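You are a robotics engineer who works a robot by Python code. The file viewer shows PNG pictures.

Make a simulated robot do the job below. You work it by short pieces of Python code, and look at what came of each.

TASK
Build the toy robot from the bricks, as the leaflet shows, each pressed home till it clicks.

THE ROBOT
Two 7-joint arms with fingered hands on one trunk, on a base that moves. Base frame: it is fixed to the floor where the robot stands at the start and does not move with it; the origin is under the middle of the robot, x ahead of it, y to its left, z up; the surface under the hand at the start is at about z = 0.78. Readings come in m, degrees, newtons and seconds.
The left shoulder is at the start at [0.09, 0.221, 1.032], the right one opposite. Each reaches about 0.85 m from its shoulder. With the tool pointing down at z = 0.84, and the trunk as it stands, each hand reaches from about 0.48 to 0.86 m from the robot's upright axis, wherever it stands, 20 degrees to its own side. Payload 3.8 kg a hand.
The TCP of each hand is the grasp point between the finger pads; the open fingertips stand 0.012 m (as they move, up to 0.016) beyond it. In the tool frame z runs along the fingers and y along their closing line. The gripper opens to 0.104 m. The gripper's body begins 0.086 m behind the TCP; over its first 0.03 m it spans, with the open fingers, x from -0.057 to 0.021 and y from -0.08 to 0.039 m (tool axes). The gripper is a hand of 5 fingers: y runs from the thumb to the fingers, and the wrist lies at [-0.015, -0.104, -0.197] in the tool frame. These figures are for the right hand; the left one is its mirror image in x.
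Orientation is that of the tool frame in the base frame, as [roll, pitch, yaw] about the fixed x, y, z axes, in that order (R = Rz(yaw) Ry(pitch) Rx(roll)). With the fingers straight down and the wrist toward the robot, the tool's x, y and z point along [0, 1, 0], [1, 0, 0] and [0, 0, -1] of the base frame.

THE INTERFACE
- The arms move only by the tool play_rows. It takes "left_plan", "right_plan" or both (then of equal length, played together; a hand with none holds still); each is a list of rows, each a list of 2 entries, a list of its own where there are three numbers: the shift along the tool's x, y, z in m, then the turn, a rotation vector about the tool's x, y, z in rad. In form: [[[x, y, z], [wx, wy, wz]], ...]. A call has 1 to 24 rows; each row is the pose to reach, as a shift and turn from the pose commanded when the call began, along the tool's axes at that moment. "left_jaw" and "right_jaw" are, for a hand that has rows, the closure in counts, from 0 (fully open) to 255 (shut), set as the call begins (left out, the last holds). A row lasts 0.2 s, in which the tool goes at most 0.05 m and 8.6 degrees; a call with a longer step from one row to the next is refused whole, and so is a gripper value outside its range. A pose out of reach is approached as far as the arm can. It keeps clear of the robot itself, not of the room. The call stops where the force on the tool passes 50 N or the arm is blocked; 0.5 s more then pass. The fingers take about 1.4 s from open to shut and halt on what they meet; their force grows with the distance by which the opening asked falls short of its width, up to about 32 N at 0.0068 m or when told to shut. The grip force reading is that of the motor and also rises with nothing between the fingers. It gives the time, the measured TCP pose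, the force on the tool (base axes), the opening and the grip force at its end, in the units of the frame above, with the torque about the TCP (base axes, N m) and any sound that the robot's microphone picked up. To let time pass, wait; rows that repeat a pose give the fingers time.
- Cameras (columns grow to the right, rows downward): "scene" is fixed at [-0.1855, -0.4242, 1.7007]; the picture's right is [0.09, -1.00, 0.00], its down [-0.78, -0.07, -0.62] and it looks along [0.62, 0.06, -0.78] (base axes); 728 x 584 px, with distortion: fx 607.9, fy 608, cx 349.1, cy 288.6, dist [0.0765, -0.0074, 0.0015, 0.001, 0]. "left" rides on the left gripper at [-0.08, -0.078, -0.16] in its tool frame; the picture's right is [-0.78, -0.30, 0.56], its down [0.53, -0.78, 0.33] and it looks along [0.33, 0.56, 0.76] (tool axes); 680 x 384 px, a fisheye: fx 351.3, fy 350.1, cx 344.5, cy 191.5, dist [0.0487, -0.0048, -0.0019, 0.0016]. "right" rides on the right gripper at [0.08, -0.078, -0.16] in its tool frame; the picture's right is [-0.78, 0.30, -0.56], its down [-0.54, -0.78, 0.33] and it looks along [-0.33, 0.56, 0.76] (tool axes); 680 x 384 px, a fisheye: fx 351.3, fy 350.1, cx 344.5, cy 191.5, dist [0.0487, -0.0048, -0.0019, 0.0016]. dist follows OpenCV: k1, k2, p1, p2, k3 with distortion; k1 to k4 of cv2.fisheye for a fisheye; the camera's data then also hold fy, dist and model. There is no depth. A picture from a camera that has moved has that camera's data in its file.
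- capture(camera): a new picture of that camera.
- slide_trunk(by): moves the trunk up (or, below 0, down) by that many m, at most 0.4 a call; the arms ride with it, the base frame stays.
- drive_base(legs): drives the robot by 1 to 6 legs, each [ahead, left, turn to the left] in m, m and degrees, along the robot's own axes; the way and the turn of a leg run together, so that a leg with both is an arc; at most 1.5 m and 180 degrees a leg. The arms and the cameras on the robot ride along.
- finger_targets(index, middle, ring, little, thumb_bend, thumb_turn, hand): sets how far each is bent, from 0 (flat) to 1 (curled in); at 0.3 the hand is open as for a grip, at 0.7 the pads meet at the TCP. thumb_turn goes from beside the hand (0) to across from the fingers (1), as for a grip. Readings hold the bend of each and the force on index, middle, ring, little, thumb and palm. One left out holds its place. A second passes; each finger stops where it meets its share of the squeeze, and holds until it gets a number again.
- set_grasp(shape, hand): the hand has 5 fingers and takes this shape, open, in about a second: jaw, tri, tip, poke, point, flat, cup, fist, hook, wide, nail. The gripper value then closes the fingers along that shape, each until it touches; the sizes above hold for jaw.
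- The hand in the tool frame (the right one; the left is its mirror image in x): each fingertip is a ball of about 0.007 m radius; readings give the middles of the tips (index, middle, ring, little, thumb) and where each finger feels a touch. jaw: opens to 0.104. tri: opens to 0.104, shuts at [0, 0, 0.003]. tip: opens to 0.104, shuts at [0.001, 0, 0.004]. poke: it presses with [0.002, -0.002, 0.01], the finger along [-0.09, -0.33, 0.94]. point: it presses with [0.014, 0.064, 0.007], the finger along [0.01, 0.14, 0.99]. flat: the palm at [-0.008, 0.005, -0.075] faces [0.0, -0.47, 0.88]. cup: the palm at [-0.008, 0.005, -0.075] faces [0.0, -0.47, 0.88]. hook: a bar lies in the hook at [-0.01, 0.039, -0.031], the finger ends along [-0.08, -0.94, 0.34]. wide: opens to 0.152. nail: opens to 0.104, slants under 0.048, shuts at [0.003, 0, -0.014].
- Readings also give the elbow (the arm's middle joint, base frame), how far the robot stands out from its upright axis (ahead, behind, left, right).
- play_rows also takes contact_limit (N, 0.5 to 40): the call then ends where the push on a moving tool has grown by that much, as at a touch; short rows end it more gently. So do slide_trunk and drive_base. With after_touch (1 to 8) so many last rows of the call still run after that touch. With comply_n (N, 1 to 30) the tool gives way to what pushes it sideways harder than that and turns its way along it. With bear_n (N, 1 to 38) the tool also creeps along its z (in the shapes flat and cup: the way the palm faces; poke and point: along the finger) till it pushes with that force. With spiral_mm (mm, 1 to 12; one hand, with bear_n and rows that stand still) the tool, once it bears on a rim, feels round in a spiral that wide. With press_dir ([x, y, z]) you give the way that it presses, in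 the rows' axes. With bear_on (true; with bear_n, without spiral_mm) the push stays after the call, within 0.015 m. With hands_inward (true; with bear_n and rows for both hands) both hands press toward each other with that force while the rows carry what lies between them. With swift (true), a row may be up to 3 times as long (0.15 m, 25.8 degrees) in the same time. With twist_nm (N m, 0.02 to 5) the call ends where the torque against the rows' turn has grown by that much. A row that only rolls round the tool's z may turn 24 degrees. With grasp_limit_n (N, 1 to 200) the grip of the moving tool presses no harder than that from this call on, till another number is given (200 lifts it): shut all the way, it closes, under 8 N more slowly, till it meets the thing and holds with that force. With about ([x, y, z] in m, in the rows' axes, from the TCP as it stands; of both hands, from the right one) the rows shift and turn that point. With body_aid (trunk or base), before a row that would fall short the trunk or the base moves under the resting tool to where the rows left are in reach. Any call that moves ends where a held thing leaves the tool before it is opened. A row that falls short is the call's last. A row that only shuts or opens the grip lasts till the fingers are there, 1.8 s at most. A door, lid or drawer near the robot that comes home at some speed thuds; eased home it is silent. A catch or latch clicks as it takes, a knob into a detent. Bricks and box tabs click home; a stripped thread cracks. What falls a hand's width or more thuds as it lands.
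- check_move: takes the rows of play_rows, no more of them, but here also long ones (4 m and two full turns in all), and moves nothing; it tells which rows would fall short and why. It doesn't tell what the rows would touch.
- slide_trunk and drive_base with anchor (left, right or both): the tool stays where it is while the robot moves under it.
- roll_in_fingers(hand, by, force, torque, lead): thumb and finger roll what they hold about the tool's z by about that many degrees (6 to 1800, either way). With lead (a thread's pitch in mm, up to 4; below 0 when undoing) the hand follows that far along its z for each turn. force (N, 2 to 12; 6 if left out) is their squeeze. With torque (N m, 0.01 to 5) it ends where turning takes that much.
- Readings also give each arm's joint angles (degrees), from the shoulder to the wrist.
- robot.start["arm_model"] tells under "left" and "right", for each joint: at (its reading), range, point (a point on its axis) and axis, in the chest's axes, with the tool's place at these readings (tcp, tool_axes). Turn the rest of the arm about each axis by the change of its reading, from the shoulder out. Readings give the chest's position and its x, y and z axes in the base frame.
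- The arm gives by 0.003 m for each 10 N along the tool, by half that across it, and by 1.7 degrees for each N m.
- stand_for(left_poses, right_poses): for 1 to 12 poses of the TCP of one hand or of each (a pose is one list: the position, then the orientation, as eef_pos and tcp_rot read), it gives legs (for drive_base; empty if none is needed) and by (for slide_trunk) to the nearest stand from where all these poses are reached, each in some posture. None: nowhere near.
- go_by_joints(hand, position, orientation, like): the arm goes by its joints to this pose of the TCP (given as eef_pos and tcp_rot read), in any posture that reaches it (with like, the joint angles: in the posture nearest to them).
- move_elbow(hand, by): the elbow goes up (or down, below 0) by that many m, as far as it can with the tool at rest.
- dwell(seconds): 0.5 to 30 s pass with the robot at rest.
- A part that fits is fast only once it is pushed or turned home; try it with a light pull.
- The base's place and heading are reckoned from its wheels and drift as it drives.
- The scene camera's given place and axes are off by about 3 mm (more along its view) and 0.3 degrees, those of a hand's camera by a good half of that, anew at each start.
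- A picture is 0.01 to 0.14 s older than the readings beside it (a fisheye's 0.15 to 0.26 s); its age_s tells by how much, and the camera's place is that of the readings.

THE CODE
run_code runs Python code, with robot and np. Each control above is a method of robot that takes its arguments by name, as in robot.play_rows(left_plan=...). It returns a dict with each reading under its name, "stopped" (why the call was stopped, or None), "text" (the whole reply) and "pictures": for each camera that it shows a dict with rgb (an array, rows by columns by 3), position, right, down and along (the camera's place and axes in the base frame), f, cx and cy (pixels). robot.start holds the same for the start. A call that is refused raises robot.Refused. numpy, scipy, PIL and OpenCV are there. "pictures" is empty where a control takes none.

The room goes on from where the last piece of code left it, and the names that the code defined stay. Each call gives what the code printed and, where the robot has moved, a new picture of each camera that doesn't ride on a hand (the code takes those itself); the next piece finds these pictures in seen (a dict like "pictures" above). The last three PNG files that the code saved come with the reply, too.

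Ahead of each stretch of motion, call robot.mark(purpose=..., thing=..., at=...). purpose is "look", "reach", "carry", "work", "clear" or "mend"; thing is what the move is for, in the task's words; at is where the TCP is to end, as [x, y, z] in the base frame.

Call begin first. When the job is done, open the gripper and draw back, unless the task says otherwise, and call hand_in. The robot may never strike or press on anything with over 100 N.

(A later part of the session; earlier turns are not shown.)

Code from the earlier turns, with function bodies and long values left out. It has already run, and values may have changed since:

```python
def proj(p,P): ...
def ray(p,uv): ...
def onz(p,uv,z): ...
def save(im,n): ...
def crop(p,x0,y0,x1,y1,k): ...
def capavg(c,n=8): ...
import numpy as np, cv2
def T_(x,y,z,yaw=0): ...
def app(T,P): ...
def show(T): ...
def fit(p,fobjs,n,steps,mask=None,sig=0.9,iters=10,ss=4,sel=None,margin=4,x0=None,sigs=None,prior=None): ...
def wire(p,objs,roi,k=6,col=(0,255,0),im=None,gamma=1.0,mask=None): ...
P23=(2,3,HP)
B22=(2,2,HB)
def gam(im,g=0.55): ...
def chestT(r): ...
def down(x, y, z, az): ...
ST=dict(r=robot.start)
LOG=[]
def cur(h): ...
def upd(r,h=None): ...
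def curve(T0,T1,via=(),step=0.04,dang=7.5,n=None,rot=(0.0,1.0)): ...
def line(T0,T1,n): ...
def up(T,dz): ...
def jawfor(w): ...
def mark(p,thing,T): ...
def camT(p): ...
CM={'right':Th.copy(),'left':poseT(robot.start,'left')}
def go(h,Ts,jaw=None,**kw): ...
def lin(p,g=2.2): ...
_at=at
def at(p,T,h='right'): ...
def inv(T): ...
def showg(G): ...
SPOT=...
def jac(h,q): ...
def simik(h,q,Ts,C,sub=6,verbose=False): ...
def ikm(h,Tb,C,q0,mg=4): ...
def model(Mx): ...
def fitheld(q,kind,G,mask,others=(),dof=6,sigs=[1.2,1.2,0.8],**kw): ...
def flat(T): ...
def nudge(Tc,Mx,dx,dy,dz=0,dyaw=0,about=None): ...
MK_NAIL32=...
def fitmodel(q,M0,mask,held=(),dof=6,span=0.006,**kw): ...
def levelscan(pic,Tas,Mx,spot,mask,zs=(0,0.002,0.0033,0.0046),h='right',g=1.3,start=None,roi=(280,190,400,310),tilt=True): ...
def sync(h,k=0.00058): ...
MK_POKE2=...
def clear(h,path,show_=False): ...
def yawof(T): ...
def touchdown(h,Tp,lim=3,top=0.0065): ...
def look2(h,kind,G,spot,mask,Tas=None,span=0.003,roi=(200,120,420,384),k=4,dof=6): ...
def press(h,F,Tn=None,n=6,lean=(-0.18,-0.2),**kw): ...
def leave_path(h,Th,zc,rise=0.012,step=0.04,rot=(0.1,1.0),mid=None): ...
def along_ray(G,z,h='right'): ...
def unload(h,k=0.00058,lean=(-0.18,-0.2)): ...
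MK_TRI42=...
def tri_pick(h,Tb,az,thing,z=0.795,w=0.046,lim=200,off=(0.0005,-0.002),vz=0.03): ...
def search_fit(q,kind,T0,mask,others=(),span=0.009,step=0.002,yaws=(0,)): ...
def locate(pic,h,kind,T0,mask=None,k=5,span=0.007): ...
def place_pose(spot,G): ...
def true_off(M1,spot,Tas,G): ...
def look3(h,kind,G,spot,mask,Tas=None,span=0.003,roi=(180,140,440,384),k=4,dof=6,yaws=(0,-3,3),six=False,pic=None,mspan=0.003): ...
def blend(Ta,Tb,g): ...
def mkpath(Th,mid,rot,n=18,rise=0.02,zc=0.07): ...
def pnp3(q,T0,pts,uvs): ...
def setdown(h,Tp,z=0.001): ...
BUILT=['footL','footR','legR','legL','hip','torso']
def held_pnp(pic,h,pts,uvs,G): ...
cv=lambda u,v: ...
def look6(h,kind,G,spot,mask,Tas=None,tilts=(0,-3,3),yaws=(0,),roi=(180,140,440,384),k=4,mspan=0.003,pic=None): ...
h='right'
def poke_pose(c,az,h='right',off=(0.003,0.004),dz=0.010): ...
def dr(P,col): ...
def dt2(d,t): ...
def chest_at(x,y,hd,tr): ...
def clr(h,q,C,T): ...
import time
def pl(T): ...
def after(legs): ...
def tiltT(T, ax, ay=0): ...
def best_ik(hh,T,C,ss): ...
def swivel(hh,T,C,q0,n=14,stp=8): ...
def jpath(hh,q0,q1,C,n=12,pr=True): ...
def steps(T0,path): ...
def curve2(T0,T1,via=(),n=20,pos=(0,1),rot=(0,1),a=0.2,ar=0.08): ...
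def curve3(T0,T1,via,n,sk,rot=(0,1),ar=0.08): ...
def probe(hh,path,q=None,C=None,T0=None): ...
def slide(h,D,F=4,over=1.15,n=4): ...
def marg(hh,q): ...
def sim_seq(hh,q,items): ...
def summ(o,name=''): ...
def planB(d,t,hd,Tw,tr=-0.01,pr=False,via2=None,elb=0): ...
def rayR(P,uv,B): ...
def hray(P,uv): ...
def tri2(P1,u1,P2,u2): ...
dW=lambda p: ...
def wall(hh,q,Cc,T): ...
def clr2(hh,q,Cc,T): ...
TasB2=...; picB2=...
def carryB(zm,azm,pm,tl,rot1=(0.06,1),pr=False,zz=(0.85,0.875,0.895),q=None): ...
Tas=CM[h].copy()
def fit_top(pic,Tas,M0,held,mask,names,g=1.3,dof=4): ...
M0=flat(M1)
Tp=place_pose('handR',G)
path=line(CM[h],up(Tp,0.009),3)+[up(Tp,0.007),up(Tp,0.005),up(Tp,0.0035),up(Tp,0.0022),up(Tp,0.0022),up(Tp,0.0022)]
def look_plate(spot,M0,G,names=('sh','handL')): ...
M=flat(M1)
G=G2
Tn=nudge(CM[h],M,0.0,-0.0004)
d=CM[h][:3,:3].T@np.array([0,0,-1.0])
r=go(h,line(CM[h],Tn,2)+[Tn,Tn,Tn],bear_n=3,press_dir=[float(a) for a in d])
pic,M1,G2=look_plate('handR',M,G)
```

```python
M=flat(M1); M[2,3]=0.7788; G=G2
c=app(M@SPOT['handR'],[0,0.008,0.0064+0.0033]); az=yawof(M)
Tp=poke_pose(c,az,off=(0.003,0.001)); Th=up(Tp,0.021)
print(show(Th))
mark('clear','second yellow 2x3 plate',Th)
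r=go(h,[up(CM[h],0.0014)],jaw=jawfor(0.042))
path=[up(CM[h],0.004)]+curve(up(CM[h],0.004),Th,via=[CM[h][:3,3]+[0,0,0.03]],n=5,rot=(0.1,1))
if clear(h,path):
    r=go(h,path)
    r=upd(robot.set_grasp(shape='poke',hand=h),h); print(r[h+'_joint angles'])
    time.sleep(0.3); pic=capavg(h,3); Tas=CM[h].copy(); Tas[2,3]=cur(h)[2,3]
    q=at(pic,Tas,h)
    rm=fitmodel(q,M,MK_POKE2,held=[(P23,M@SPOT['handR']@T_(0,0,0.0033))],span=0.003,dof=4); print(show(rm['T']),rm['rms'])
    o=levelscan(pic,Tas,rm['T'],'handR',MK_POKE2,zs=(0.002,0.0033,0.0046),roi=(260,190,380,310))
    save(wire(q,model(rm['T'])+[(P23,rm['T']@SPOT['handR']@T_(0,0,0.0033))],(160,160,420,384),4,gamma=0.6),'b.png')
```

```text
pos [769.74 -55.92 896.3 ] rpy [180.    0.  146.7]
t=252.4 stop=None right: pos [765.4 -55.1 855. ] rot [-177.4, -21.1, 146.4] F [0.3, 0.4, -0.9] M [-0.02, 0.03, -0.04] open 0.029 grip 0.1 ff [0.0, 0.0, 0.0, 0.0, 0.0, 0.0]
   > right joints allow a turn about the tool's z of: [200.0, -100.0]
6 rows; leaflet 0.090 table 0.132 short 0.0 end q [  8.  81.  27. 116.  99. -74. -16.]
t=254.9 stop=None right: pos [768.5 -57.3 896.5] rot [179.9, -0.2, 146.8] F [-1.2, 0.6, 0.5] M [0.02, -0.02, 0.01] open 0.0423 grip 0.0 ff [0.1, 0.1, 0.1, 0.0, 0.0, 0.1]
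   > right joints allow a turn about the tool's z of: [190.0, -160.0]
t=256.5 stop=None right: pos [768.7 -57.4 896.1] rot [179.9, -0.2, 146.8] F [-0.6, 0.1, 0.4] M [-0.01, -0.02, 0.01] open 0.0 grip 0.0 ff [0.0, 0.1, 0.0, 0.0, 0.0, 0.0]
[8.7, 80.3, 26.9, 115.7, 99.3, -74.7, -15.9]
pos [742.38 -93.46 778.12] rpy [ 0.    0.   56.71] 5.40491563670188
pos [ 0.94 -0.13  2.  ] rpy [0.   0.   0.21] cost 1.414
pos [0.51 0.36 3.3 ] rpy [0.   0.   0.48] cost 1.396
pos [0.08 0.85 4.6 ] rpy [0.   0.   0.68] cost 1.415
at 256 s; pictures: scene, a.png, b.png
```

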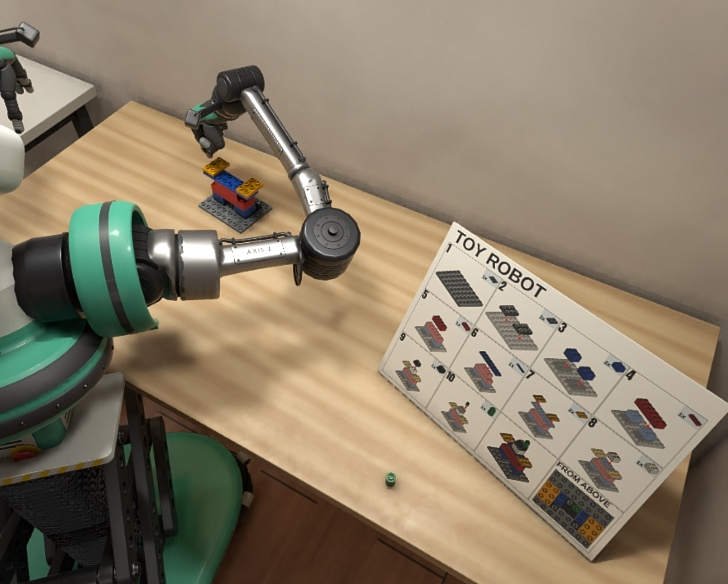

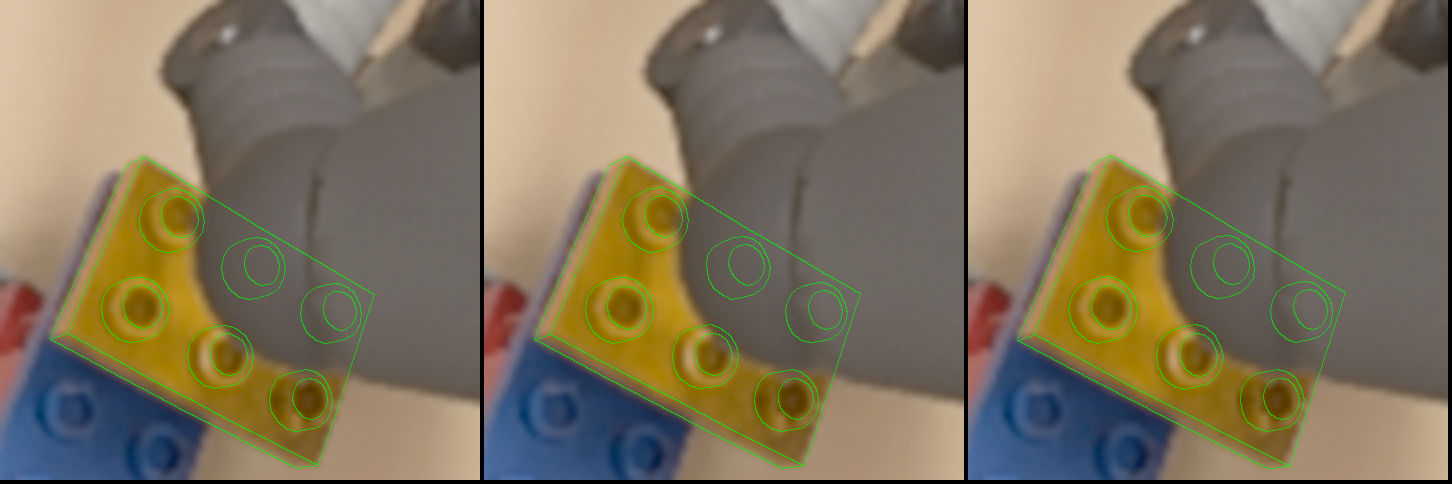

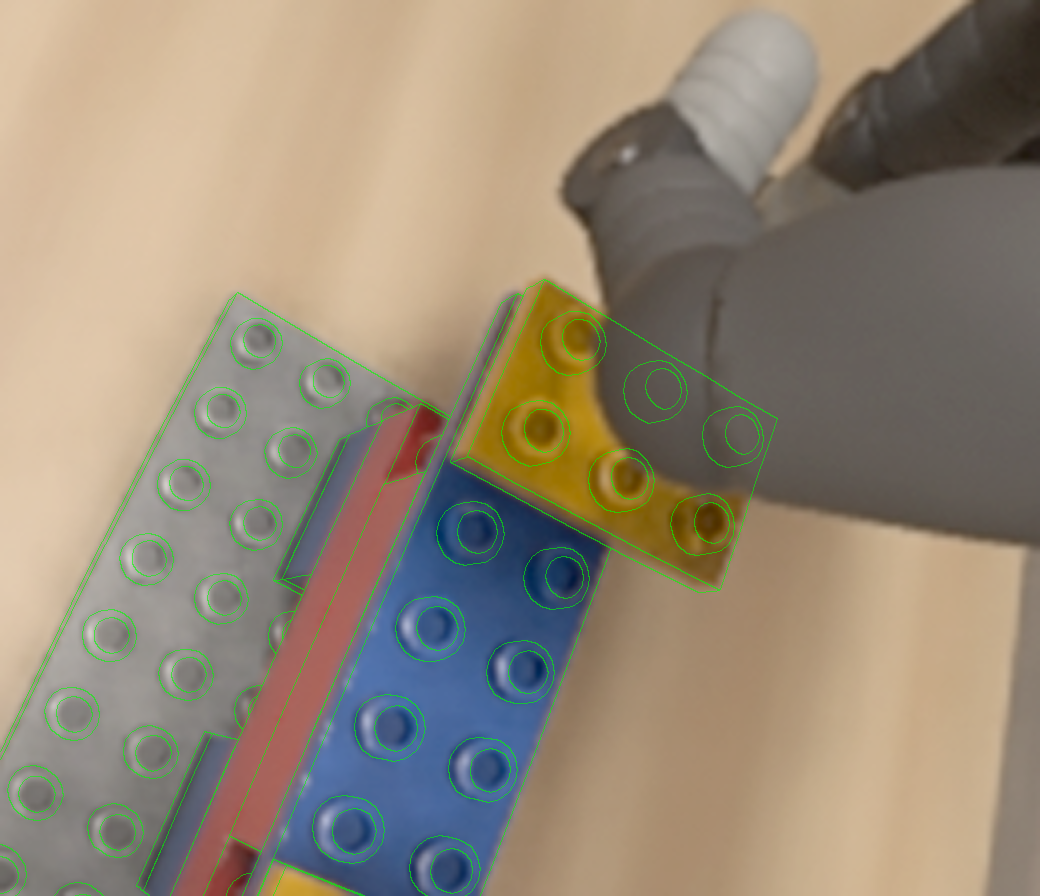

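```python
M=flat(rm['T']); M[2,3]=0.779
c=app(M@SPOT['handR'],[0,0.008,0.0064+0.0033]); az=yawof(M)
Tp=poke_pose(c,az,off=(0.003,0.001))
mark('work','press the second yellow 2x3 plate home',Tp)
r=go(h,[up(Tp,0.012),up(Tp,0.005),up(Tp,0.002),up(Tp,0.0),up(Tp,-0.0025)],contact_limit=3)
print(r.get(h+'_touch'),r[h+'_fingertips'][0])
if r['stopped']: CM[h]=Tp.copy(); sync(h)
print(show(CM[h]),show(Tp))
if abs(r[h+'_eef_pos'][2]-Tp[2,3])<0.003:
    r=press(h,14,n=6,lean=(-0.05,-0.05))
```

```text
t=258.1 stop=stopped in row 4 (right hand): the force on the tool changed by as much as was asked; the commanded pose now lies on the row's line, as far along as the tool got right: pos [769.5 -55.5 880.2] rot [-180.0, -0.2, 146.8] F [0.0, 0.3, 0.7] M [-0.01, -0.04, 0.0] open 0.0 grip 0.1 ff [0.0, 0.0, 0.0, 0.0, 0.0, 0.1]
   > right joints allow a turn about the tool's z of: [190.0, -160.0]
   > stopped in row 4 (right hand): the force on the tool changed by as much as was asked; the commanded pose now lies on the row's line, as far along as the tool got
   !! commanded pose uncertain
None [0.0019, -0.0014, 0.0026]
pos [770.68 -55.82 879.79] rpy [180.     0.   146.71] pos [770.68 -55.82 875.5 ] rpy [180.     0.   146.71]
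at 258 s; pictures: scene
```

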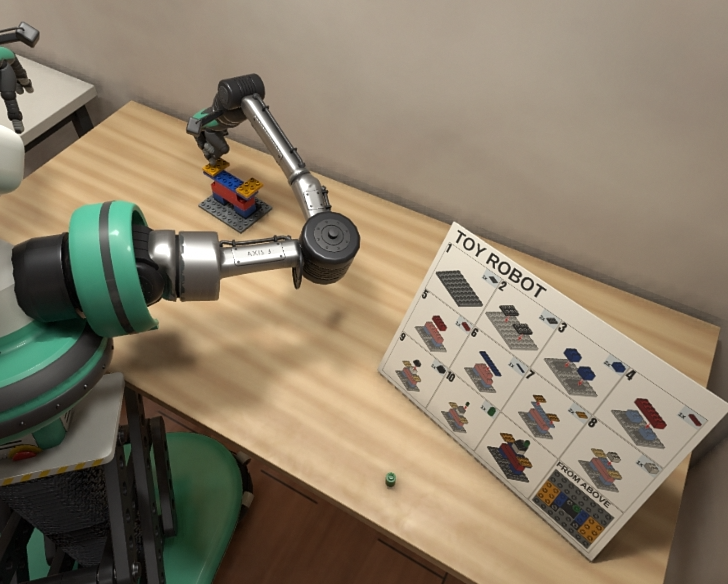

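```python
pic=capavg(h,4); Tas=CM[h].copy(); Tas[2,3]=cur(h)[2,3]
q=at(pic,Tas,h)
rm=fitmodel(q,M,MK_POKE2,held=[(P23,M@SPOT['handR']@T_(0,0,0.0033))],span=0.004,dof=4); print(show(rm['T']),rm['rms'])
print('cell centre in tool',np.round(app(inv(Tas)@rm['T']@SPOT['handR'],[0,0.008,0.0097])*1000,1))
o=levelscan(pic,Tas,rm['T'],'handR',MK_POKE2,zs=(0.0,0.0033,0.0046),roi=(260,190,400,330))
save(wire(q,model(rm['T'])+[(P23,rm['T']@SPOT['handR']@T_(0,0,0.0033))],(160,160,420,384),4,gamma=0.6),'b.png')
for l in LOG:
    if l.get('right_shape')=='poke': print(l['right_eef_pos'],l['right_wrist_force'],l['right_fingertips'][0],l.get('right_touch',[None])[0] if l.get('right_touch') else None)
```

```text
pos [741.97 -94.43 778.55] rpy [ 0.    0.   56.74] 5.628614526474204
cell centre in tool [ 2.8 -0.  15.1]
pos [ 1.92 -0.98  0.  ] rpy [0.   0.   0.74] cost 1.328
pos [0.61 0.3  3.3 ] rpy [0.   0.   1.01] cost 1.291
pos [0.07 0.78 4.6 ] rpy [0.   0.   0.93] cost 1.292
[0.7194, -0.1304, 0.8222] [-0.1, 0.4, 0.2] [0.0007, 0.0052, 0.005] None
[0.7128, -0.1346, 0.8141] [-1.3, 0.5, 0.0] [0.0024, -0.0006, 0.0033] None
[0.7156, -0.1313, 0.8023] [0.4, 0.6, 19.6] [0.0028, -0.0038, 0.0018] [0.003, -0.0018, 0.008]
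[0.4201, -0.227, 0.8184] [0.4, -0.2, -0.5] [0.0032, 0.0005, 0.0036] None
[0.756, -0.0806, 0.8254] [0.0, 0.4, 0.2] [0.0022, 0.0062, 0.0047] None
[0.7592, -0.0809, 0.8136] [-0.6, -0.5, 1.6] [0.0026, 0.0012, 0.0032] None
[0.7619, -0.0772, 0.8085] [1.5, 0.5, 20.8] [0.0022, -0.0009, 0.0019] [0.0046, 0.0026, 0.0102]
[0.756, -0.0867, 0.811] [0.0, 0.2, 0.7] [0.0022, -0.0009, 0.0019] None
[0.7587, -0.0845, 0.8032] [2.0, -0.5, 18.8] [0.004, -0.0034, 0.0018] [0.0028, -0.0038, 0.0063]
[0.621, -0.3341, 0.8326] [-0.9, 0.6, -0.7] [0.0021, 0.001, 0.0029] None
[0.7271, -0.1009, 0.8897] [-0.8, 0.5, -0.6] [0.0015, 0.0058, 0.0046] None
[0.7288, -0.1009, 0.871] [-0.4, -1.0, 1.3] [0.0032, -0.0006, 0.0029] [0.0026, 0.0017, 0.0085]
[0.7289, -0.1012, 0.8665] [2.5, -1.4, 25.6] [0.0025, -0.0011, 0.003] [0.0056, 0.0016, 0.0098]
[0.6443, -0.1999, 0.932] [-0.4, -0.2, -0.4] [0.0009, -0.0001, 0.0034] None
[0.7097, -0.1414, 0.8957] [-0.5, 0.4, 0.2] [0.0003, 0.0058, 0.0051] None
[0.7106, -0.1425, 0.8771] [-0.4, -0.3, 2.0] [0.002, 0.0, 0.0035] [0.0031, 0.0024, 0.0096]
[0.7097, -0.1412, 0.8723] [-0.4, -0.7, 12.0] [0.002, 0.0, 0.0035] [0.004, 0.0026, 0.0097]
[0.5776, -0.2811, 0.9046] [-0.1, 0.0, 0.5] [0.0025, -0.0002, 0.002] None
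[0.7687, -0.0574, 0.8961] [-0.6, 0.1, 0.4] [0.0011, 0.0059, 0.0047] None
[0.7695, -0.0555, 0.8802] [0.0, 0.3, 0.7] [0.0019, -0.0014, 0.0026] None
at 258 s; pictures: a.png, b.png
```

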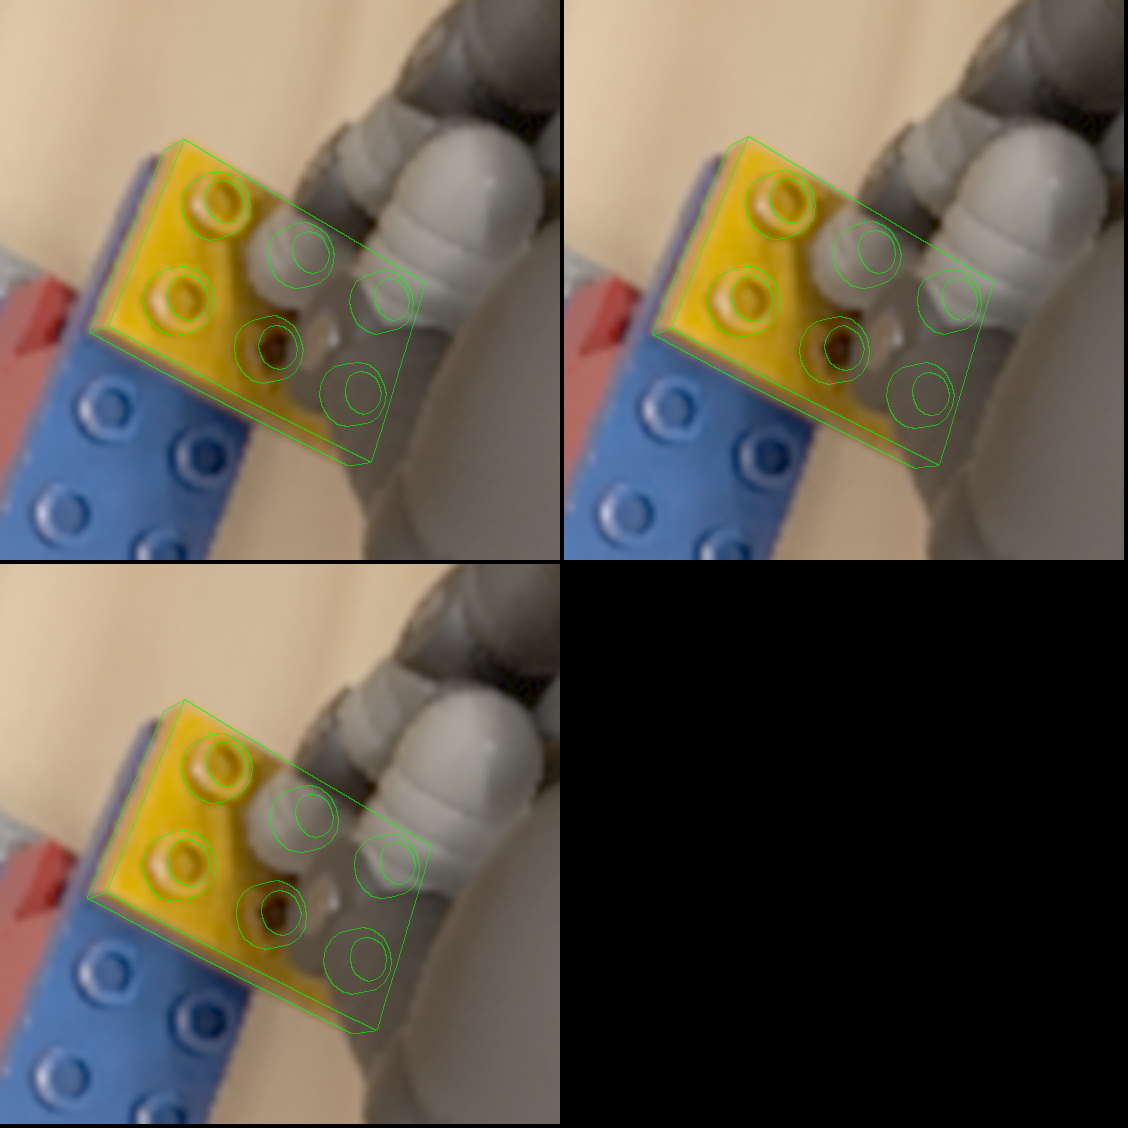

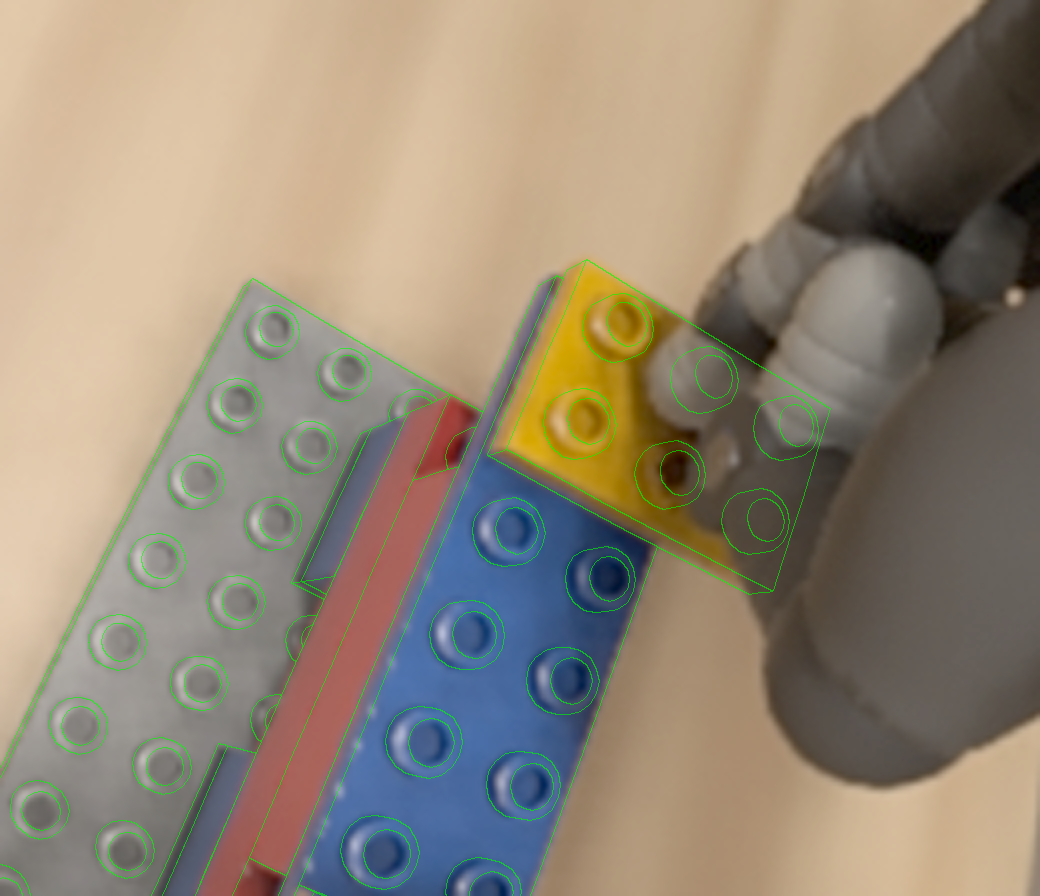

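```python
r=go(h,[up(Tp,0.002),up(Tp,0.0),up(Tp,-0.001)]); print(r.get(h+'_touch'))
if r[h+'_wrist_force'][2]<4.5:
    r=press(h,14,n=6,lean=(-0.05,-0.05))
```

```text
t=259.2 stop=None right: pos [768.7 -56.4 876.5] rot [179.9, -0.2, 146.8] F [-0.7, -0.1, 3.3] M [0.01, -0.01, 0.01] open 0.0 grip 0.1 ff [3.7, 0.0, 0.0, 0.0, 0.0, 0.0]
   > right joints allow a turn about the tool's z of: [190.0, -160.0]
[[0.0029, 0.0022, 0.0101], None, None, None, None]
t=260.6 stop=None right: pos [768.3 -54.6 873.8] rot [179.5, 0.0, 146.8] F [1.0, -0.1, 15.3] M [0.07, 0.03, -0.02] open 0.0 grip 0.1 ff [15.4, 0.0, 0.0, 0.0, 0.0, 0.0]
   > right joints allow a turn about the tool's z of: [180.0, -160.0]
   > heard: click
   !! commanded pose uncertain
[[0.0038, 0.0032, 0.0101], None, None, None, None]
at 261 s; pictures: scene
```

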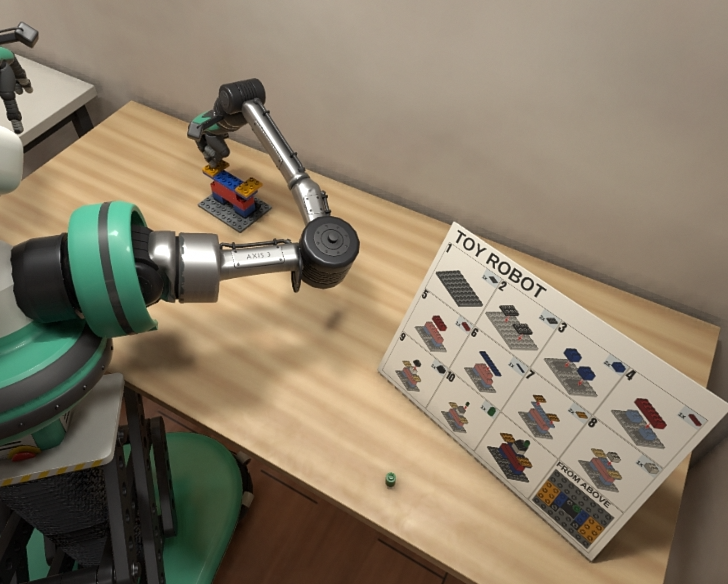

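```python
BUILT.append('handR')
qB=at(picB2,TasB2,h)
im=picB2['f32']; 
ed=[];wl=[]
for v in range(20,384,30):
    row=im[v-1:v+2].mean(0); sat=(row[:,0]-row[:,2])/row[:,0]; L=row.mean(1)
    u0=int(np.interp(v,[0,220,384],[305,200,146]))
    seg=np.arange(u0-35,u0+15)
    gl=np.gradient(L[seg]); gs=np.gradient(sat[seg]); ue=seg[20+np.argmax(gl[20:])]; uw=seg[np.argmax(gs[:ue-seg[0]-3])]
    pe=onz(qB,(ue,v),0.78)[0]; pw=onz(qB,(uw,v),0.0)[0]; print(v,ue,uw,round(dW(pe),4),round(dW(pw),4),np.round(pw,2))
print(dW(qB['position']))
save(cv2.resize(gam(picB2['rgb'],0.6)[100:384,90:290],None,fx=4,fy=4,interpolation=cv2.INTER_CUBIC),'a.png')
```

```text
20 292 284 0.8996 1.068 [ 0.24 -2.06  0.  ]
50 276 269 0.8995 1.0602 [ 0.34 -1.83  0.  ]
80 261 253 0.8991 1.0601 [ 0.42 -1.64  0.  ]
110 247 238 0.8987 1.0594 [ 0.49 -1.48 -0.  ]
140 233 224 0.8987 1.0579 [ 0.55 -1.35  0.  ]
170 220 209 0.8985 1.0617 [ 0.61 -1.24  0.  ]
200 207 197 0.8988 1.0586 [ 0.65 -1.13  0.  ]
230 196 186 0.8982 1.0548 [ 0.69 -1.04  0.  ]
260 184 173 0.8986 1.0586 [ 0.73 -0.95  0.  ]
290 174 161 0.8982 1.0613 [ 0.77 -0.86 -0.  ]
320 164 152 0.8981 1.0579 [ 0.81 -0.78  0.  ]
350 155 143 0.8979 1.0564 [ 0.84 -0.71 -0.  ]
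380 146 133 0.898 1.0592 [ 0.88 -0.63  0.  ]
0.8619296026136567
at 261 s; pictures: a.png
```

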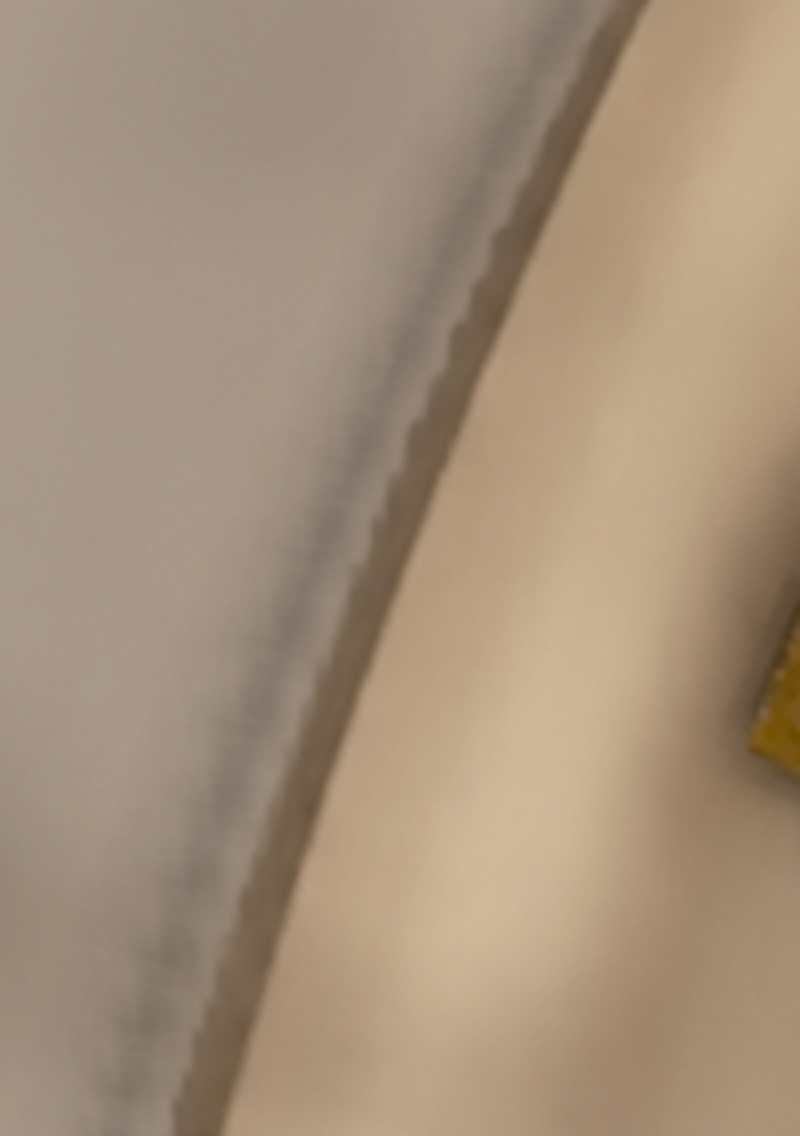

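```python
S=capavg('scene',8)
save(cv2.resize(gam(S['rgb'],0.7)[305:375,690:728],None,fx=14,fy=14,interpolation=cv2.INTER_CUBIC),'a.png')
for uv in [(721,340.5),(720,339),(721,343)]:
    v=ray(S,uv)[0]; a=np.array(S['position']); 
    # plane from picB2 in its frame: d = 0.862+0.197*(zc-z); scene frame lies 0.0095 nearer
    zc=qB['position'][2]; k=(1.059-0.862)/zc
    s=(0.862+k*(zc-a[2])-0.0095-dW(a))/(dW(v)+k*v[2]); p=a+v*s; print(np.round(p,3),'gap',round(dW(p)-0.889,4))
print(onz(qB,[(300,330)],0.78), 'white?',proj(qB,np.array([[0.676,-0.566,0.8]])))
```

```text
[ 0.519 -1.051  0.732] gap 0.0163
[ 0.52  -1.047  0.735] gap 0.0156
[ 0.519 -1.054  0.724] gap 0.0179
[[ 0.5986 -0.6598  0.78  ]] white? [[205.9383 517.3749]]
at 261 s; pictures: a.png
```

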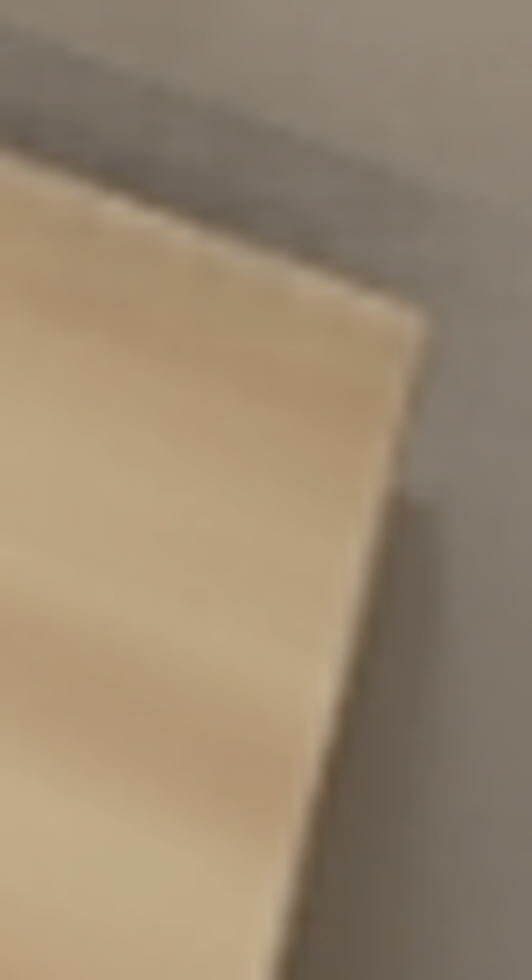

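```python
def wall(hh,q,Cc,T,w=0.044):
    P=app(Cc,jac(hh,q)[2]); sg=1 if hh=='right' else -1; ym=0.041+(0.074-0.041)*w/0.104
    it=[(app(T,[0.08*sg,-0.078,-0.165]),0.025),(P[5],0.05),(P[6],0.05),(app(T,[0.008*sg,ym-0.009,-0.035]),0.009),(app(T,[0.006*sg,w/2+0.007,0.003]),0.008),(app(T,[-0.045*sg,0.03,-0.05]),0.015)]
    return min(0.913-dW(p)-r for p,r in it)
Cn=chestT(ST['r']); q0=ST['r'][h+'_joint angles']
Pw=np.array([0.680,-0.566]); print(dW(Pw))
azW=54.4-90
Tg=down(Pw[0],Pw[1],0.795,azW)@T_(0.0005,-0.0015,0); Th=up(Tg,0.045)@T_(0,-0.012,0)
Tp0=Tp.copy(); T1=up(Tp0,0.012)
Tmid=down(0.735,-0.27,0.915,-5)
p1=[up(Tp0,0.001),T1]+curve(T1,Tmid,via=[[T1[0,3],T1[1,3]-0.005,0.925],[0.755,-0.16,0.925]],rot=(0.03,1))
p2=curve(Tmid,Th,via=[[0.70,-0.44,0.90],[Th[0,3]+0.002,Th[1,3]+0.02,0.87]],rot=(0,0.8))+[Th]
p3=line(Th,Tg,2)
Hh=down(M[0,3],M[1,3],0.881,yawof(M)-90)
p4=curve(Tg,Hh,via=[[Tg[0,3]-0.005,Tg[1,3]+0.003,0.85],[0.71,-0.33,0.92],[Hh[0,3],Hh[1,3],0.935]])
P=p1+p2+p3+p4; print(len(p1),len(p2),len(p4))
o=simik(h,q0,P,Cn,sub=3)
for a,T in list(zip(o,P))[1::2]: print('     ',np.round(a[0]),round(a[1],1),np.round(T[:3,3],3),clr2(h,a[0],Cn,T))
```

```text
0.852786
13 11 17
      [  8.  80.  25. 115.  98. -73. -17.] 0.0 [ 0.771 -0.056  0.888] fore 0.129 elbow 0.094 wrist 0.390 hand 0.446 wall 0.123 elbz 0.98
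      [  9.  78.  30. 116.  96. -78. -12.] 0.0 [ 0.769 -0.069  0.906] fore 0.126 elbow 0.091 wrist 0.378 hand 0.433 wall 0.117 elbz 0.97
      [  6.  68.  42. 119.  85. -88.  -3.] 0.0 [ 0.761 -0.119  0.919] fore 0.117 elbow 0.082 wrist 0.337 hand 0.388 wall 0.101 elbz 0.93
      [  3.  62.  51. 121.  77. -95.   4.] 0.0 [ 0.753 -0.17   0.921] fore 0.111 elbow 0.076 wrist 0.299 hand 0.343 wall 0.088 elbz 0.90
      [  0.  57.  58. 122.  68. -99.   9.] 0.0 [ 0.744 -0.221  0.919] fore 0.108 elbow 0.073 wrist 0.266 hand 0.302 wall 0.079 elbz 0.89
      [  -2.   55.   62.  121.   61. -102.   14.] 0.0 [ 0.736 -0.264  0.916] fore 0.106 elbow 0.071 wrist 0.241 hand 0.270 wall 0.074 elbz 0.88
      [  -2.   54.   64.  120.   60. -102.   14.] 0.0 [ 0.733 -0.279  0.914] fore 0.106 elbow 0.071 wrist 0.231 hand 0.258 wall 0.072 elbz 0.87
      [  -4.   51.   70.  115.   55. -103.   10.] 0.0 [ 0.719 -0.345  0.907] fore 0.105 elbow 0.070 wrist 0.182 hand 0.206 wall 0.062 elbz 0.87
      [  -6.   50.   75.  107.   49. -100.    6.] 0.0 [ 0.702 -0.42   0.895] fore 0.105 elbow 0.070 wrist 0.128 hand 0.153 wall 0.045 elbz 0.86
      [ -7.  50.  79.  98.  43. -96.   4.] 0.0 [ 0.684 -0.493  0.876] fore 0.086 elbow 0.069 wrist 0.079 hand 0.116 wall 0.031 elbz 0.87
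      [ -7.  50.  81.  86.  42. -89.  -3.] 0.0 [ 0.67  -0.551  0.847] fore 0.051 elbow 0.068 wrist 0.043 hand 0.108 wall 0.019 elbz 0.87
      [ -7.  50.  81.  84.  42. -88.  -4.] 0.0 [ 0.669 -0.558  0.84 ] fore 0.048 elbow 0.068 wrist 0.042 hand 0.111 wall 0.018 elbz 0.87
      [ -6.  48.  77.  81.  42. -81.  -5.] 0.0 [ 0.679 -0.565  0.795] fore 0.053 elbow 0.071 wrist 0.064 hand 0.121 wall 0.006 elbz 0.86
      [ -7.  49.  78.  83.  42. -84.  -4.] 0.0 [ 0.678 -0.557  0.817] fore 0.054 elbow 0.070 wrist 0.056 hand 0.129 wall 0.010 elbz 0.86
      [ -7.  48.  78.  96.  42. -93.   4.] 0.0 [ 0.684 -0.505  0.857] fore 0.080 elbow 0.070 wrist 0.072 hand 0.119 wall 0.026 elbz 0.86
      [  -6.   48.   74.  109.   42. -101.   14.] 0.0 [ 0.694 -0.432  0.883] fore 0.107 elbow 0.072 wrist 0.129 hand 0.149 wall 0.047 elbz 0.86
      [  -4.   49.   68.  120.   43. -107.   26.] 0.0 [ 0.705 -0.356  0.901] fore 0.107 elbow 0.072 wrist 0.198 hand 0.203 wall 0.068 elbz 0.86
      [  -2.   54.   60.  128.   45. -113.   40.] 0.0 [ 0.716 -0.28   0.914] fore 0.107 elbow 0.072 wrist 0.270 hand 0.267 wall 0.089 elbz 0.88
      [   1.   65.   48.  133.   50. -115.   58.] 0.0 [ 0.727 -0.203  0.922] fore 0.111 elbow 0.076 wrist 0.344 hand 0.332 wall 0.111 elbz 0.91
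      [   6.   81.   33.  134.   60. -109.   80.] 0.0 [ 0.738 -0.126  0.916] fore 0.129 elbow 0.094 wrist 0.416 hand 0.397 wall 0.132 elbz 0.99
      [   4.   91.   26.  135.   62. -101.   91.] 0.0 [ 0.742 -0.094  0.887] fore 0.146 elbow 0.111 wrist 0.442 hand 0.425 wall 0.142 elbz 1.03
at 261 s; pictures: none, as the robot has not moved
```

```python
def planW(pm,zm,azm,pr=False):
    Tmid=down(pm[0],pm[1],zm,azm)
    p1=[up(Tp0,0.001),T1]+curve(T1,Tmid,via=[[T1[0,3],T1[1,3]-0.003,zm-0.005]],rot=(0.03,1))
    p2=curve(Tmid,Th,via=[[0.715,-0.42,0.93],[Th[0,3]+0.002,Th[1,3]+0.02,0.875]],rot=(0,0.8))+[Th]
    p4=curve(Tg,Hh,via=[[Tg[0,3]-0.005,Tg[1,3]+0.003,0.86],[0.73,-0.35,0.93],[Hh[0,3],Hh[1,3],0.935]])
    P=p1+p2+p3+p4; o=simik(h,q0,P,Cn,sub=3); ez=[a[2][3][2] for a in o]
    fo=min(min(float(clr2(h,a[0],Cn,T).split()[i]) for i in (1,3,5)) for a,T in zip(o,P))
    print(pm,zm,azm,len(p1),len(p2),len(p4),'elbow min %.3f at white %.3f end %.3f leaf %.3f'%(min(ez),ez[len(P)-len(p4)-1],ez[-1],fo),np.round(o[-1][0]),round(max(a[1] for a in o),1))
    if pr:
        for a,T in list(zip(o,P))[1::2]: print('     ',np.round(a[0]),round(a[1],1),np.round(T[:3,3],3),clr2(h,a[0],Cn,T))
    return p1,p2,p4
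for pm in [(0.76,-0.16),(0.75,-0.22)]:
    for zm in (0.92,0.945):
        for azm in (-15,-35): planW(pm,zm,azm)
```

```text
(0.76, -0.16) 0.92 -15 15 15 17 elbow min 0.859 at white 0.859 end 1.031 leaf 0.042 [   3.   91.   26.  135.   61. -100.   91.] 0.0
(0.76, -0.16) 0.92 -35 18 15 17 elbow min 0.859 at white 0.859 end 1.031 leaf 0.042 [   2.   91.   27.  135.   61. -100.   91.] 0.0
(0.76, -0.16) 0.945 -15 15 15 17 elbow min 0.856 at white 0.856 end 1.031 leaf 0.042 [   6.   91.   23.  135.   62. -100.   91.] 0.0
(0.76, -0.16) 0.945 -35 18 15 17 elbow min 0.856 at white 0.856 end 1.031 leaf 0.042 [   6.   91.   23.  135.   62. -100.   91.] 0.0
(0.75, -0.22) 0.92 -15 15 13 17 elbow min 0.859 at white 0.859 end 1.031 leaf 0.042 [   2.   91.   26.  135.   61. -100.   91.] 0.0
(0.75, -0.22) 0.92 -35 18 13 17 elbow min 0.860 at white 0.860 end 1.031 leaf 0.042 [   1.   91.   28.  135.   61. -100.   91.] 0.0
(0.75, -0.22) 0.945 -15 15 13 17 elbow min 0.856 at white 0.856 end 1.031 leaf 0.042 [   6.   91.   23.  135.   62. -100.   91.] 0.0
(0.75, -0.22) 0.945 -35 18 13 17 elbow min 0.857 at white 0.857 end 1.031 leaf 0.042 [   6.   91.   23.  135.   62. -100.   91.] 0.0
at 261 s; pictures: none, as the robot has not moved
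```

```python
def raise_elbow(hh,q,T,Cc,by):
    q=np.array(q,float); z0=app(Cc,jac(hh,q)[2])[3][2]
    for i in range(200):
        Tq,J,P=jac(hh,q); v=np.linalg.svd(J)[2][-1]
        z=app(Cc,P)[3][2]; z2=app(Cc,jac(hh,q+v)[2])[3][2]
        if z2<z: v=-v
        if z>=z0+by: break
        q,e=ikm(hh,T,Cc,q+v*1.0,mg=0)
    return q
def planW(pm,zm,azm,by,pr=False):
    Tmid=down(pm[0],pm[1],zm,azm)
    p1=[up(Tp0,0.001),T1]+curve(T1,Tmid,via=[[T1[0,3],T1[1,3]-0.003,zm+0.005]],rot=(0.03,1))
    p2=curve(Tmid,Th,via=[[0.715,-0.42,0.905],[Th[0,3]+0.002,Th[1,3]+0.02,0.87]],rot=(0,0.8))+[Th]
    p4=curve(Tg,Hh,via=[[Tg[0,3]-0.005,Tg[1,3]+0.003,0.86],[0.73,-0.35,0.92],[Hh[0,3],Hh[1,3],0.93]])
    o1=simik(h,q0,p1,Cn,sub=3); q1=raise_elbow(h,o1[-1][0],Tmid,Cn,by)
    P=p2+p3+p4; o=simik(h,q1,P,Cn,sub=3); ez=[a[2][3][2] for a in o]
    fo=min(min(float(clr2(h,a[0],Cn,T).split()[i]) for i in (1,3,5)) for a,T in zip(o,P))
    print(pm,zm,azm,by,len(p1),len(p2),'first %.3f'%min(a[2][3][2] for a in o1),np.round(q1),'elbow min %.3f at white %.3f end %.3f leaf %.3f'%(min(ez),ez[len(P)-len(p4)-1],ez[-1],fo),np.round(o[-1][0]),round(max(a[1] for a in o),1))
    if pr:
        for a,T in list(zip(o,P))[1::2]: print('     ',np.round(a[0]),round(a[1],1),np.round(T[:3,3],3),clr2(h,a[0],Cn,T))
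    return p1,p2,p4
for pm,azm in [((0.75,-0.22),-15),((0.74,-0.32),-30)]:
    for by in (0.03,0.06,0.09): planW(pm,0.925,azm,by)
```

```text
(0.75, -0.22) 0.925 -15 0.03 15 13 first 0.905 [-16.  66.  65. 126.  62. -98.  39.] elbow min 0.882 at white 0.882 end 1.029 leaf 0.039 [ -20.   90.   48.  135.   61. -101.   91.] 0.0
(0.75, -0.22) 0.925 -15 0.06 15 13 first 0.905 [-34.  68.  78. 126.  66. -92.  42.] elbow min 0.914 at white 0.914 end 1.028 leaf 0.030 [ -39.   90.   68.  135.   61. -101.   91.] 0.0
(0.75, -0.22) 0.925 -15 0.09 15 13 first 0.905 [-52.  69.  93. 126.  70. -86.  44.] elbow min 0.956 at white 0.956 end 1.028 leaf 0.024 [ -58.   90.   87.  135.   61. -101.   91.] 0.0
(0.74, -0.32) 0.925 -30 0.03 17 10 first 0.891 [ -19.   62.   72.  118.   55. -100.   37.] elbow min 0.884 at white 0.884 end 1.029 leaf 0.038 [ -21.   90.   50.  135.   61. -101.   91.] 0.0
(0.74, -0.32) 0.925 -30 0.06 17 10 first 0.891 [-35.  63.  83. 118.  60. -94.  40.] elbow min 0.916 at white 0.916 end 1.028 leaf 0.030 [ -40.   90.   69.  135.   61. -101.   91.] 0.0
(0.74, -0.32) 0.925 -30 0.09 17 10 first 0.891 [-50.  63.  93. 118.  65. -89.  43.] elbow min 0.950 at white 0.950 end 1.028 leaf 0.025 [ -56.   90.   85.  135.   61. -101.   91.] 0.0
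at 261 s; pictures: none, as the robot has not moved
```

```python
p1,p2,p4=planW((0.74,-0.32),0.925,-30,0.04)
CM[h][2,3]-=0.001
mark('clear','second yellow 2x3 plate',p1[-1])
if clear(h,p1):
    r=go(h,p1); print(r[h+'_joint angles'],r[h+'_elbow'])
    mark('reach','white 2x2 brick',Tg)
    r=upd(robot.move_elbow(hand=h,by=0.04),h); print(r[h+'_joint angles'],r[h+'_elbow'])
    r=upd(robot.set_grasp(shape='tri',hand=h),h)
    Cn=chestT(r); o=simik(h,r[h+'_joint angles'],p2+p3,Cn,sub=3)
    for a,T in list(zip(o,p2+p3))[1::2]: print('     ',np.round(a[0]),round(a[1],1),np.round(T[:3,3],3),clr2(h,a[0],Cn,T))
    pic=capavg(h,3); save(crop(pic,0,0,680,384,2),'a.png')
```

```text
(0.74, -0.32) 0.925 -30 0.04 17 10 first 0.891 [-25.  62.  76. 118.  57. -98.  38.] elbow min 0.894 at white 0.894 end 1.029 leaf 0.035 [ -28.   90.   57.  135.   61. -101.   91.] 0.0
17 rows; leaflet 0.064 table 0.041 short 0.0 end q [  -3.   58.   63.  118.   48. -106.   32.]
t=264.5 stop=None right: pos [ 739.1 -321.   926.3] rot [180.0, 0.1, 60.3] F [-0.3, 1.0, -0.5] M [0.0, 0.0, 0.0] open 0.0 grip 0.1 ff [0.0, 0.1, 0.0, 0.0, 0.1, 0.0]
   > right joints allow a turn about the tool's z of: [40.0, -120.0]
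[-2.4, 58.2, 63.1, 117.9, 48.2, -107.0, 31.1] [0.4126, -0.3191, 0.8945]
t=265.6 stop=None right: pos [ 739.4 -321.3  926.4] rot [-179.9, 0.0, 60.3] F [0.7, 0.9, -0.4] M [0.02, 0.0, -0.02] open 0.0 grip 0.1 ff [0.1, 0.0, 0.1, 0.0, 0.1, 0.1]
[-21.3, 61.9, 74.5, 117.8, 56.1, -99.8, 36.8] [0.3862, -0.3366, 0.9271]
t=266.5 stop=None right: pos [ 739.2 -321.4  926.2] rot [-179.9, 0.0, 60.3] F [-0.3, 0.3, -0.6] M [0.01, 0.01, 0.04] open 0.0957 grip 0.1 ff [0.1, 0.0, 0.0, 0.0, 0.0, 0.1]
      [-22.  58.  77. 115.  55. -98.  31.] 0.0 [ 0.73  -0.358  0.917] fore 0.100 elbow 0.065 wrist 0.207 hand 0.216 wall 0.045 elbz 0.91
      [-22.  54.  81. 107.  53. -94.  21.] 0.0 [ 0.709 -0.427  0.899] fore 0.101 elbow 0.069 wrist 0.143 hand 0.161 wall 0.035 elbz 0.90
      [-23.  52.  83.  97.  52. -89.  12.] 0.0 [ 0.688 -0.494  0.877] fore 0.077 elbow 0.072 wrist 0.083 hand 0.119 wall 0.027 elbz 0.90
      [-23.  51.  84.  86.  52. -83.   3.] 0.0 [ 0.671 -0.551  0.847] fore 0.041 elbow 0.072 wrist 0.043 hand 0.108 wall 0.019 elbz 0.90
      [-23.  51.  84.  85.  52. -82.   1.] 0.0 [ 0.669 -0.558  0.84 ] fore 0.037 elbow 0.072 wrist 0.042 hand 0.111 wall 0.018 elbz 0.90
      [-21.  50.  78.  81.  52. -75.   1.] 0.0 [ 0.679 -0.565  0.795] fore 0.039 elbow 0.072 wrist 0.064 hand 0.121 wall 0.006 elbz 0.89
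at 267 s; pictures: scene, a.png
```

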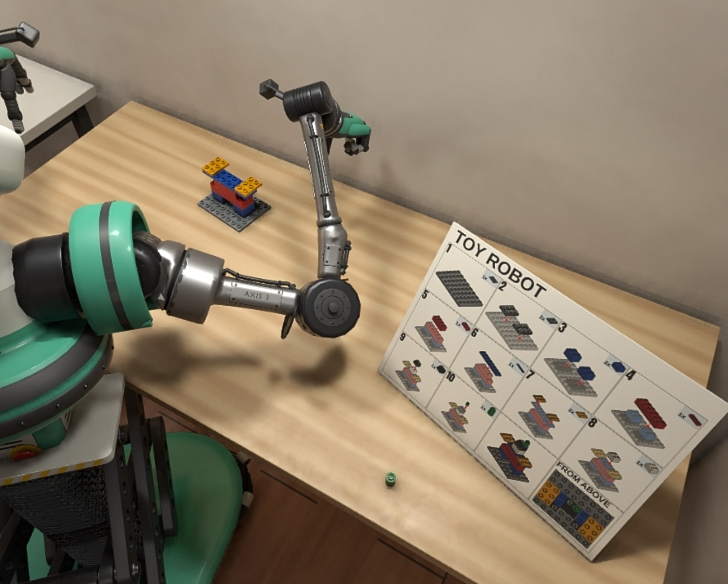

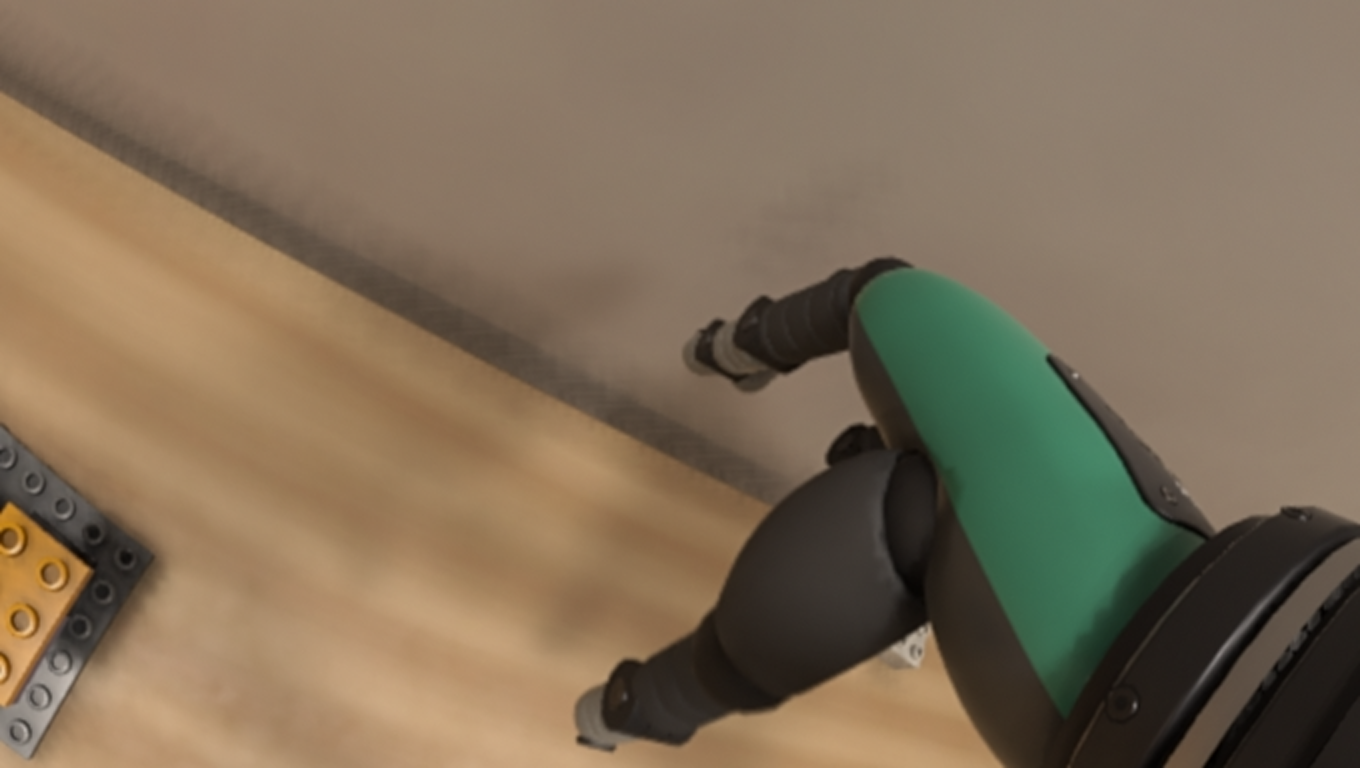

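```python
if clear(h,p2):
    r=go(h,p2,jaw=jawfor(0.042)); print(r[h+'_joint angles'],r[h+'_elbow'])
    pic=capavg(h,4); picW=pic; TasW=CM[h].copy(); save(crop(pic,0,0,680,384,2),'b.png')
    T3,T4=locate(pic,h,B22,T_(Pw[0],Pw[1],0.78,54.4),MK_TRI42,span=0.012)
```

```text
10 rows; leaflet 0.023 table 0.046 short 0.0 end q [-23.  51.  84.  85.  52. -82.   1.]
t=272.2 stop=None right: pos [ 671.9 -558.2  840.5] rot [-179.8, 0.2, 54.8] F [-0.2, -0.3, 0.2] M [-0.01, 0.02, 0.01] open 0.0425 grip 0.0 ff [0.0, 0.0, 0.0, 0.0, 0.0, 0.0]
   > right joints allow a turn about the tool's z of: [130.0, -70.0]
[-22.9, 52.0, 83.6, 84.5, 52.7, -81.7, 1.6] [0.3401, -0.3274, 0.8971]
3dof pos [ 675.22 -568.21  780.  ] rpy [ 0.    0.   53.83] 3.4 | 4dof pos [ 675.27 -568.61  779.32] rpy [ 0.    0.   53.91]
at 272 s; pictures: scene, b.png, a.png
```

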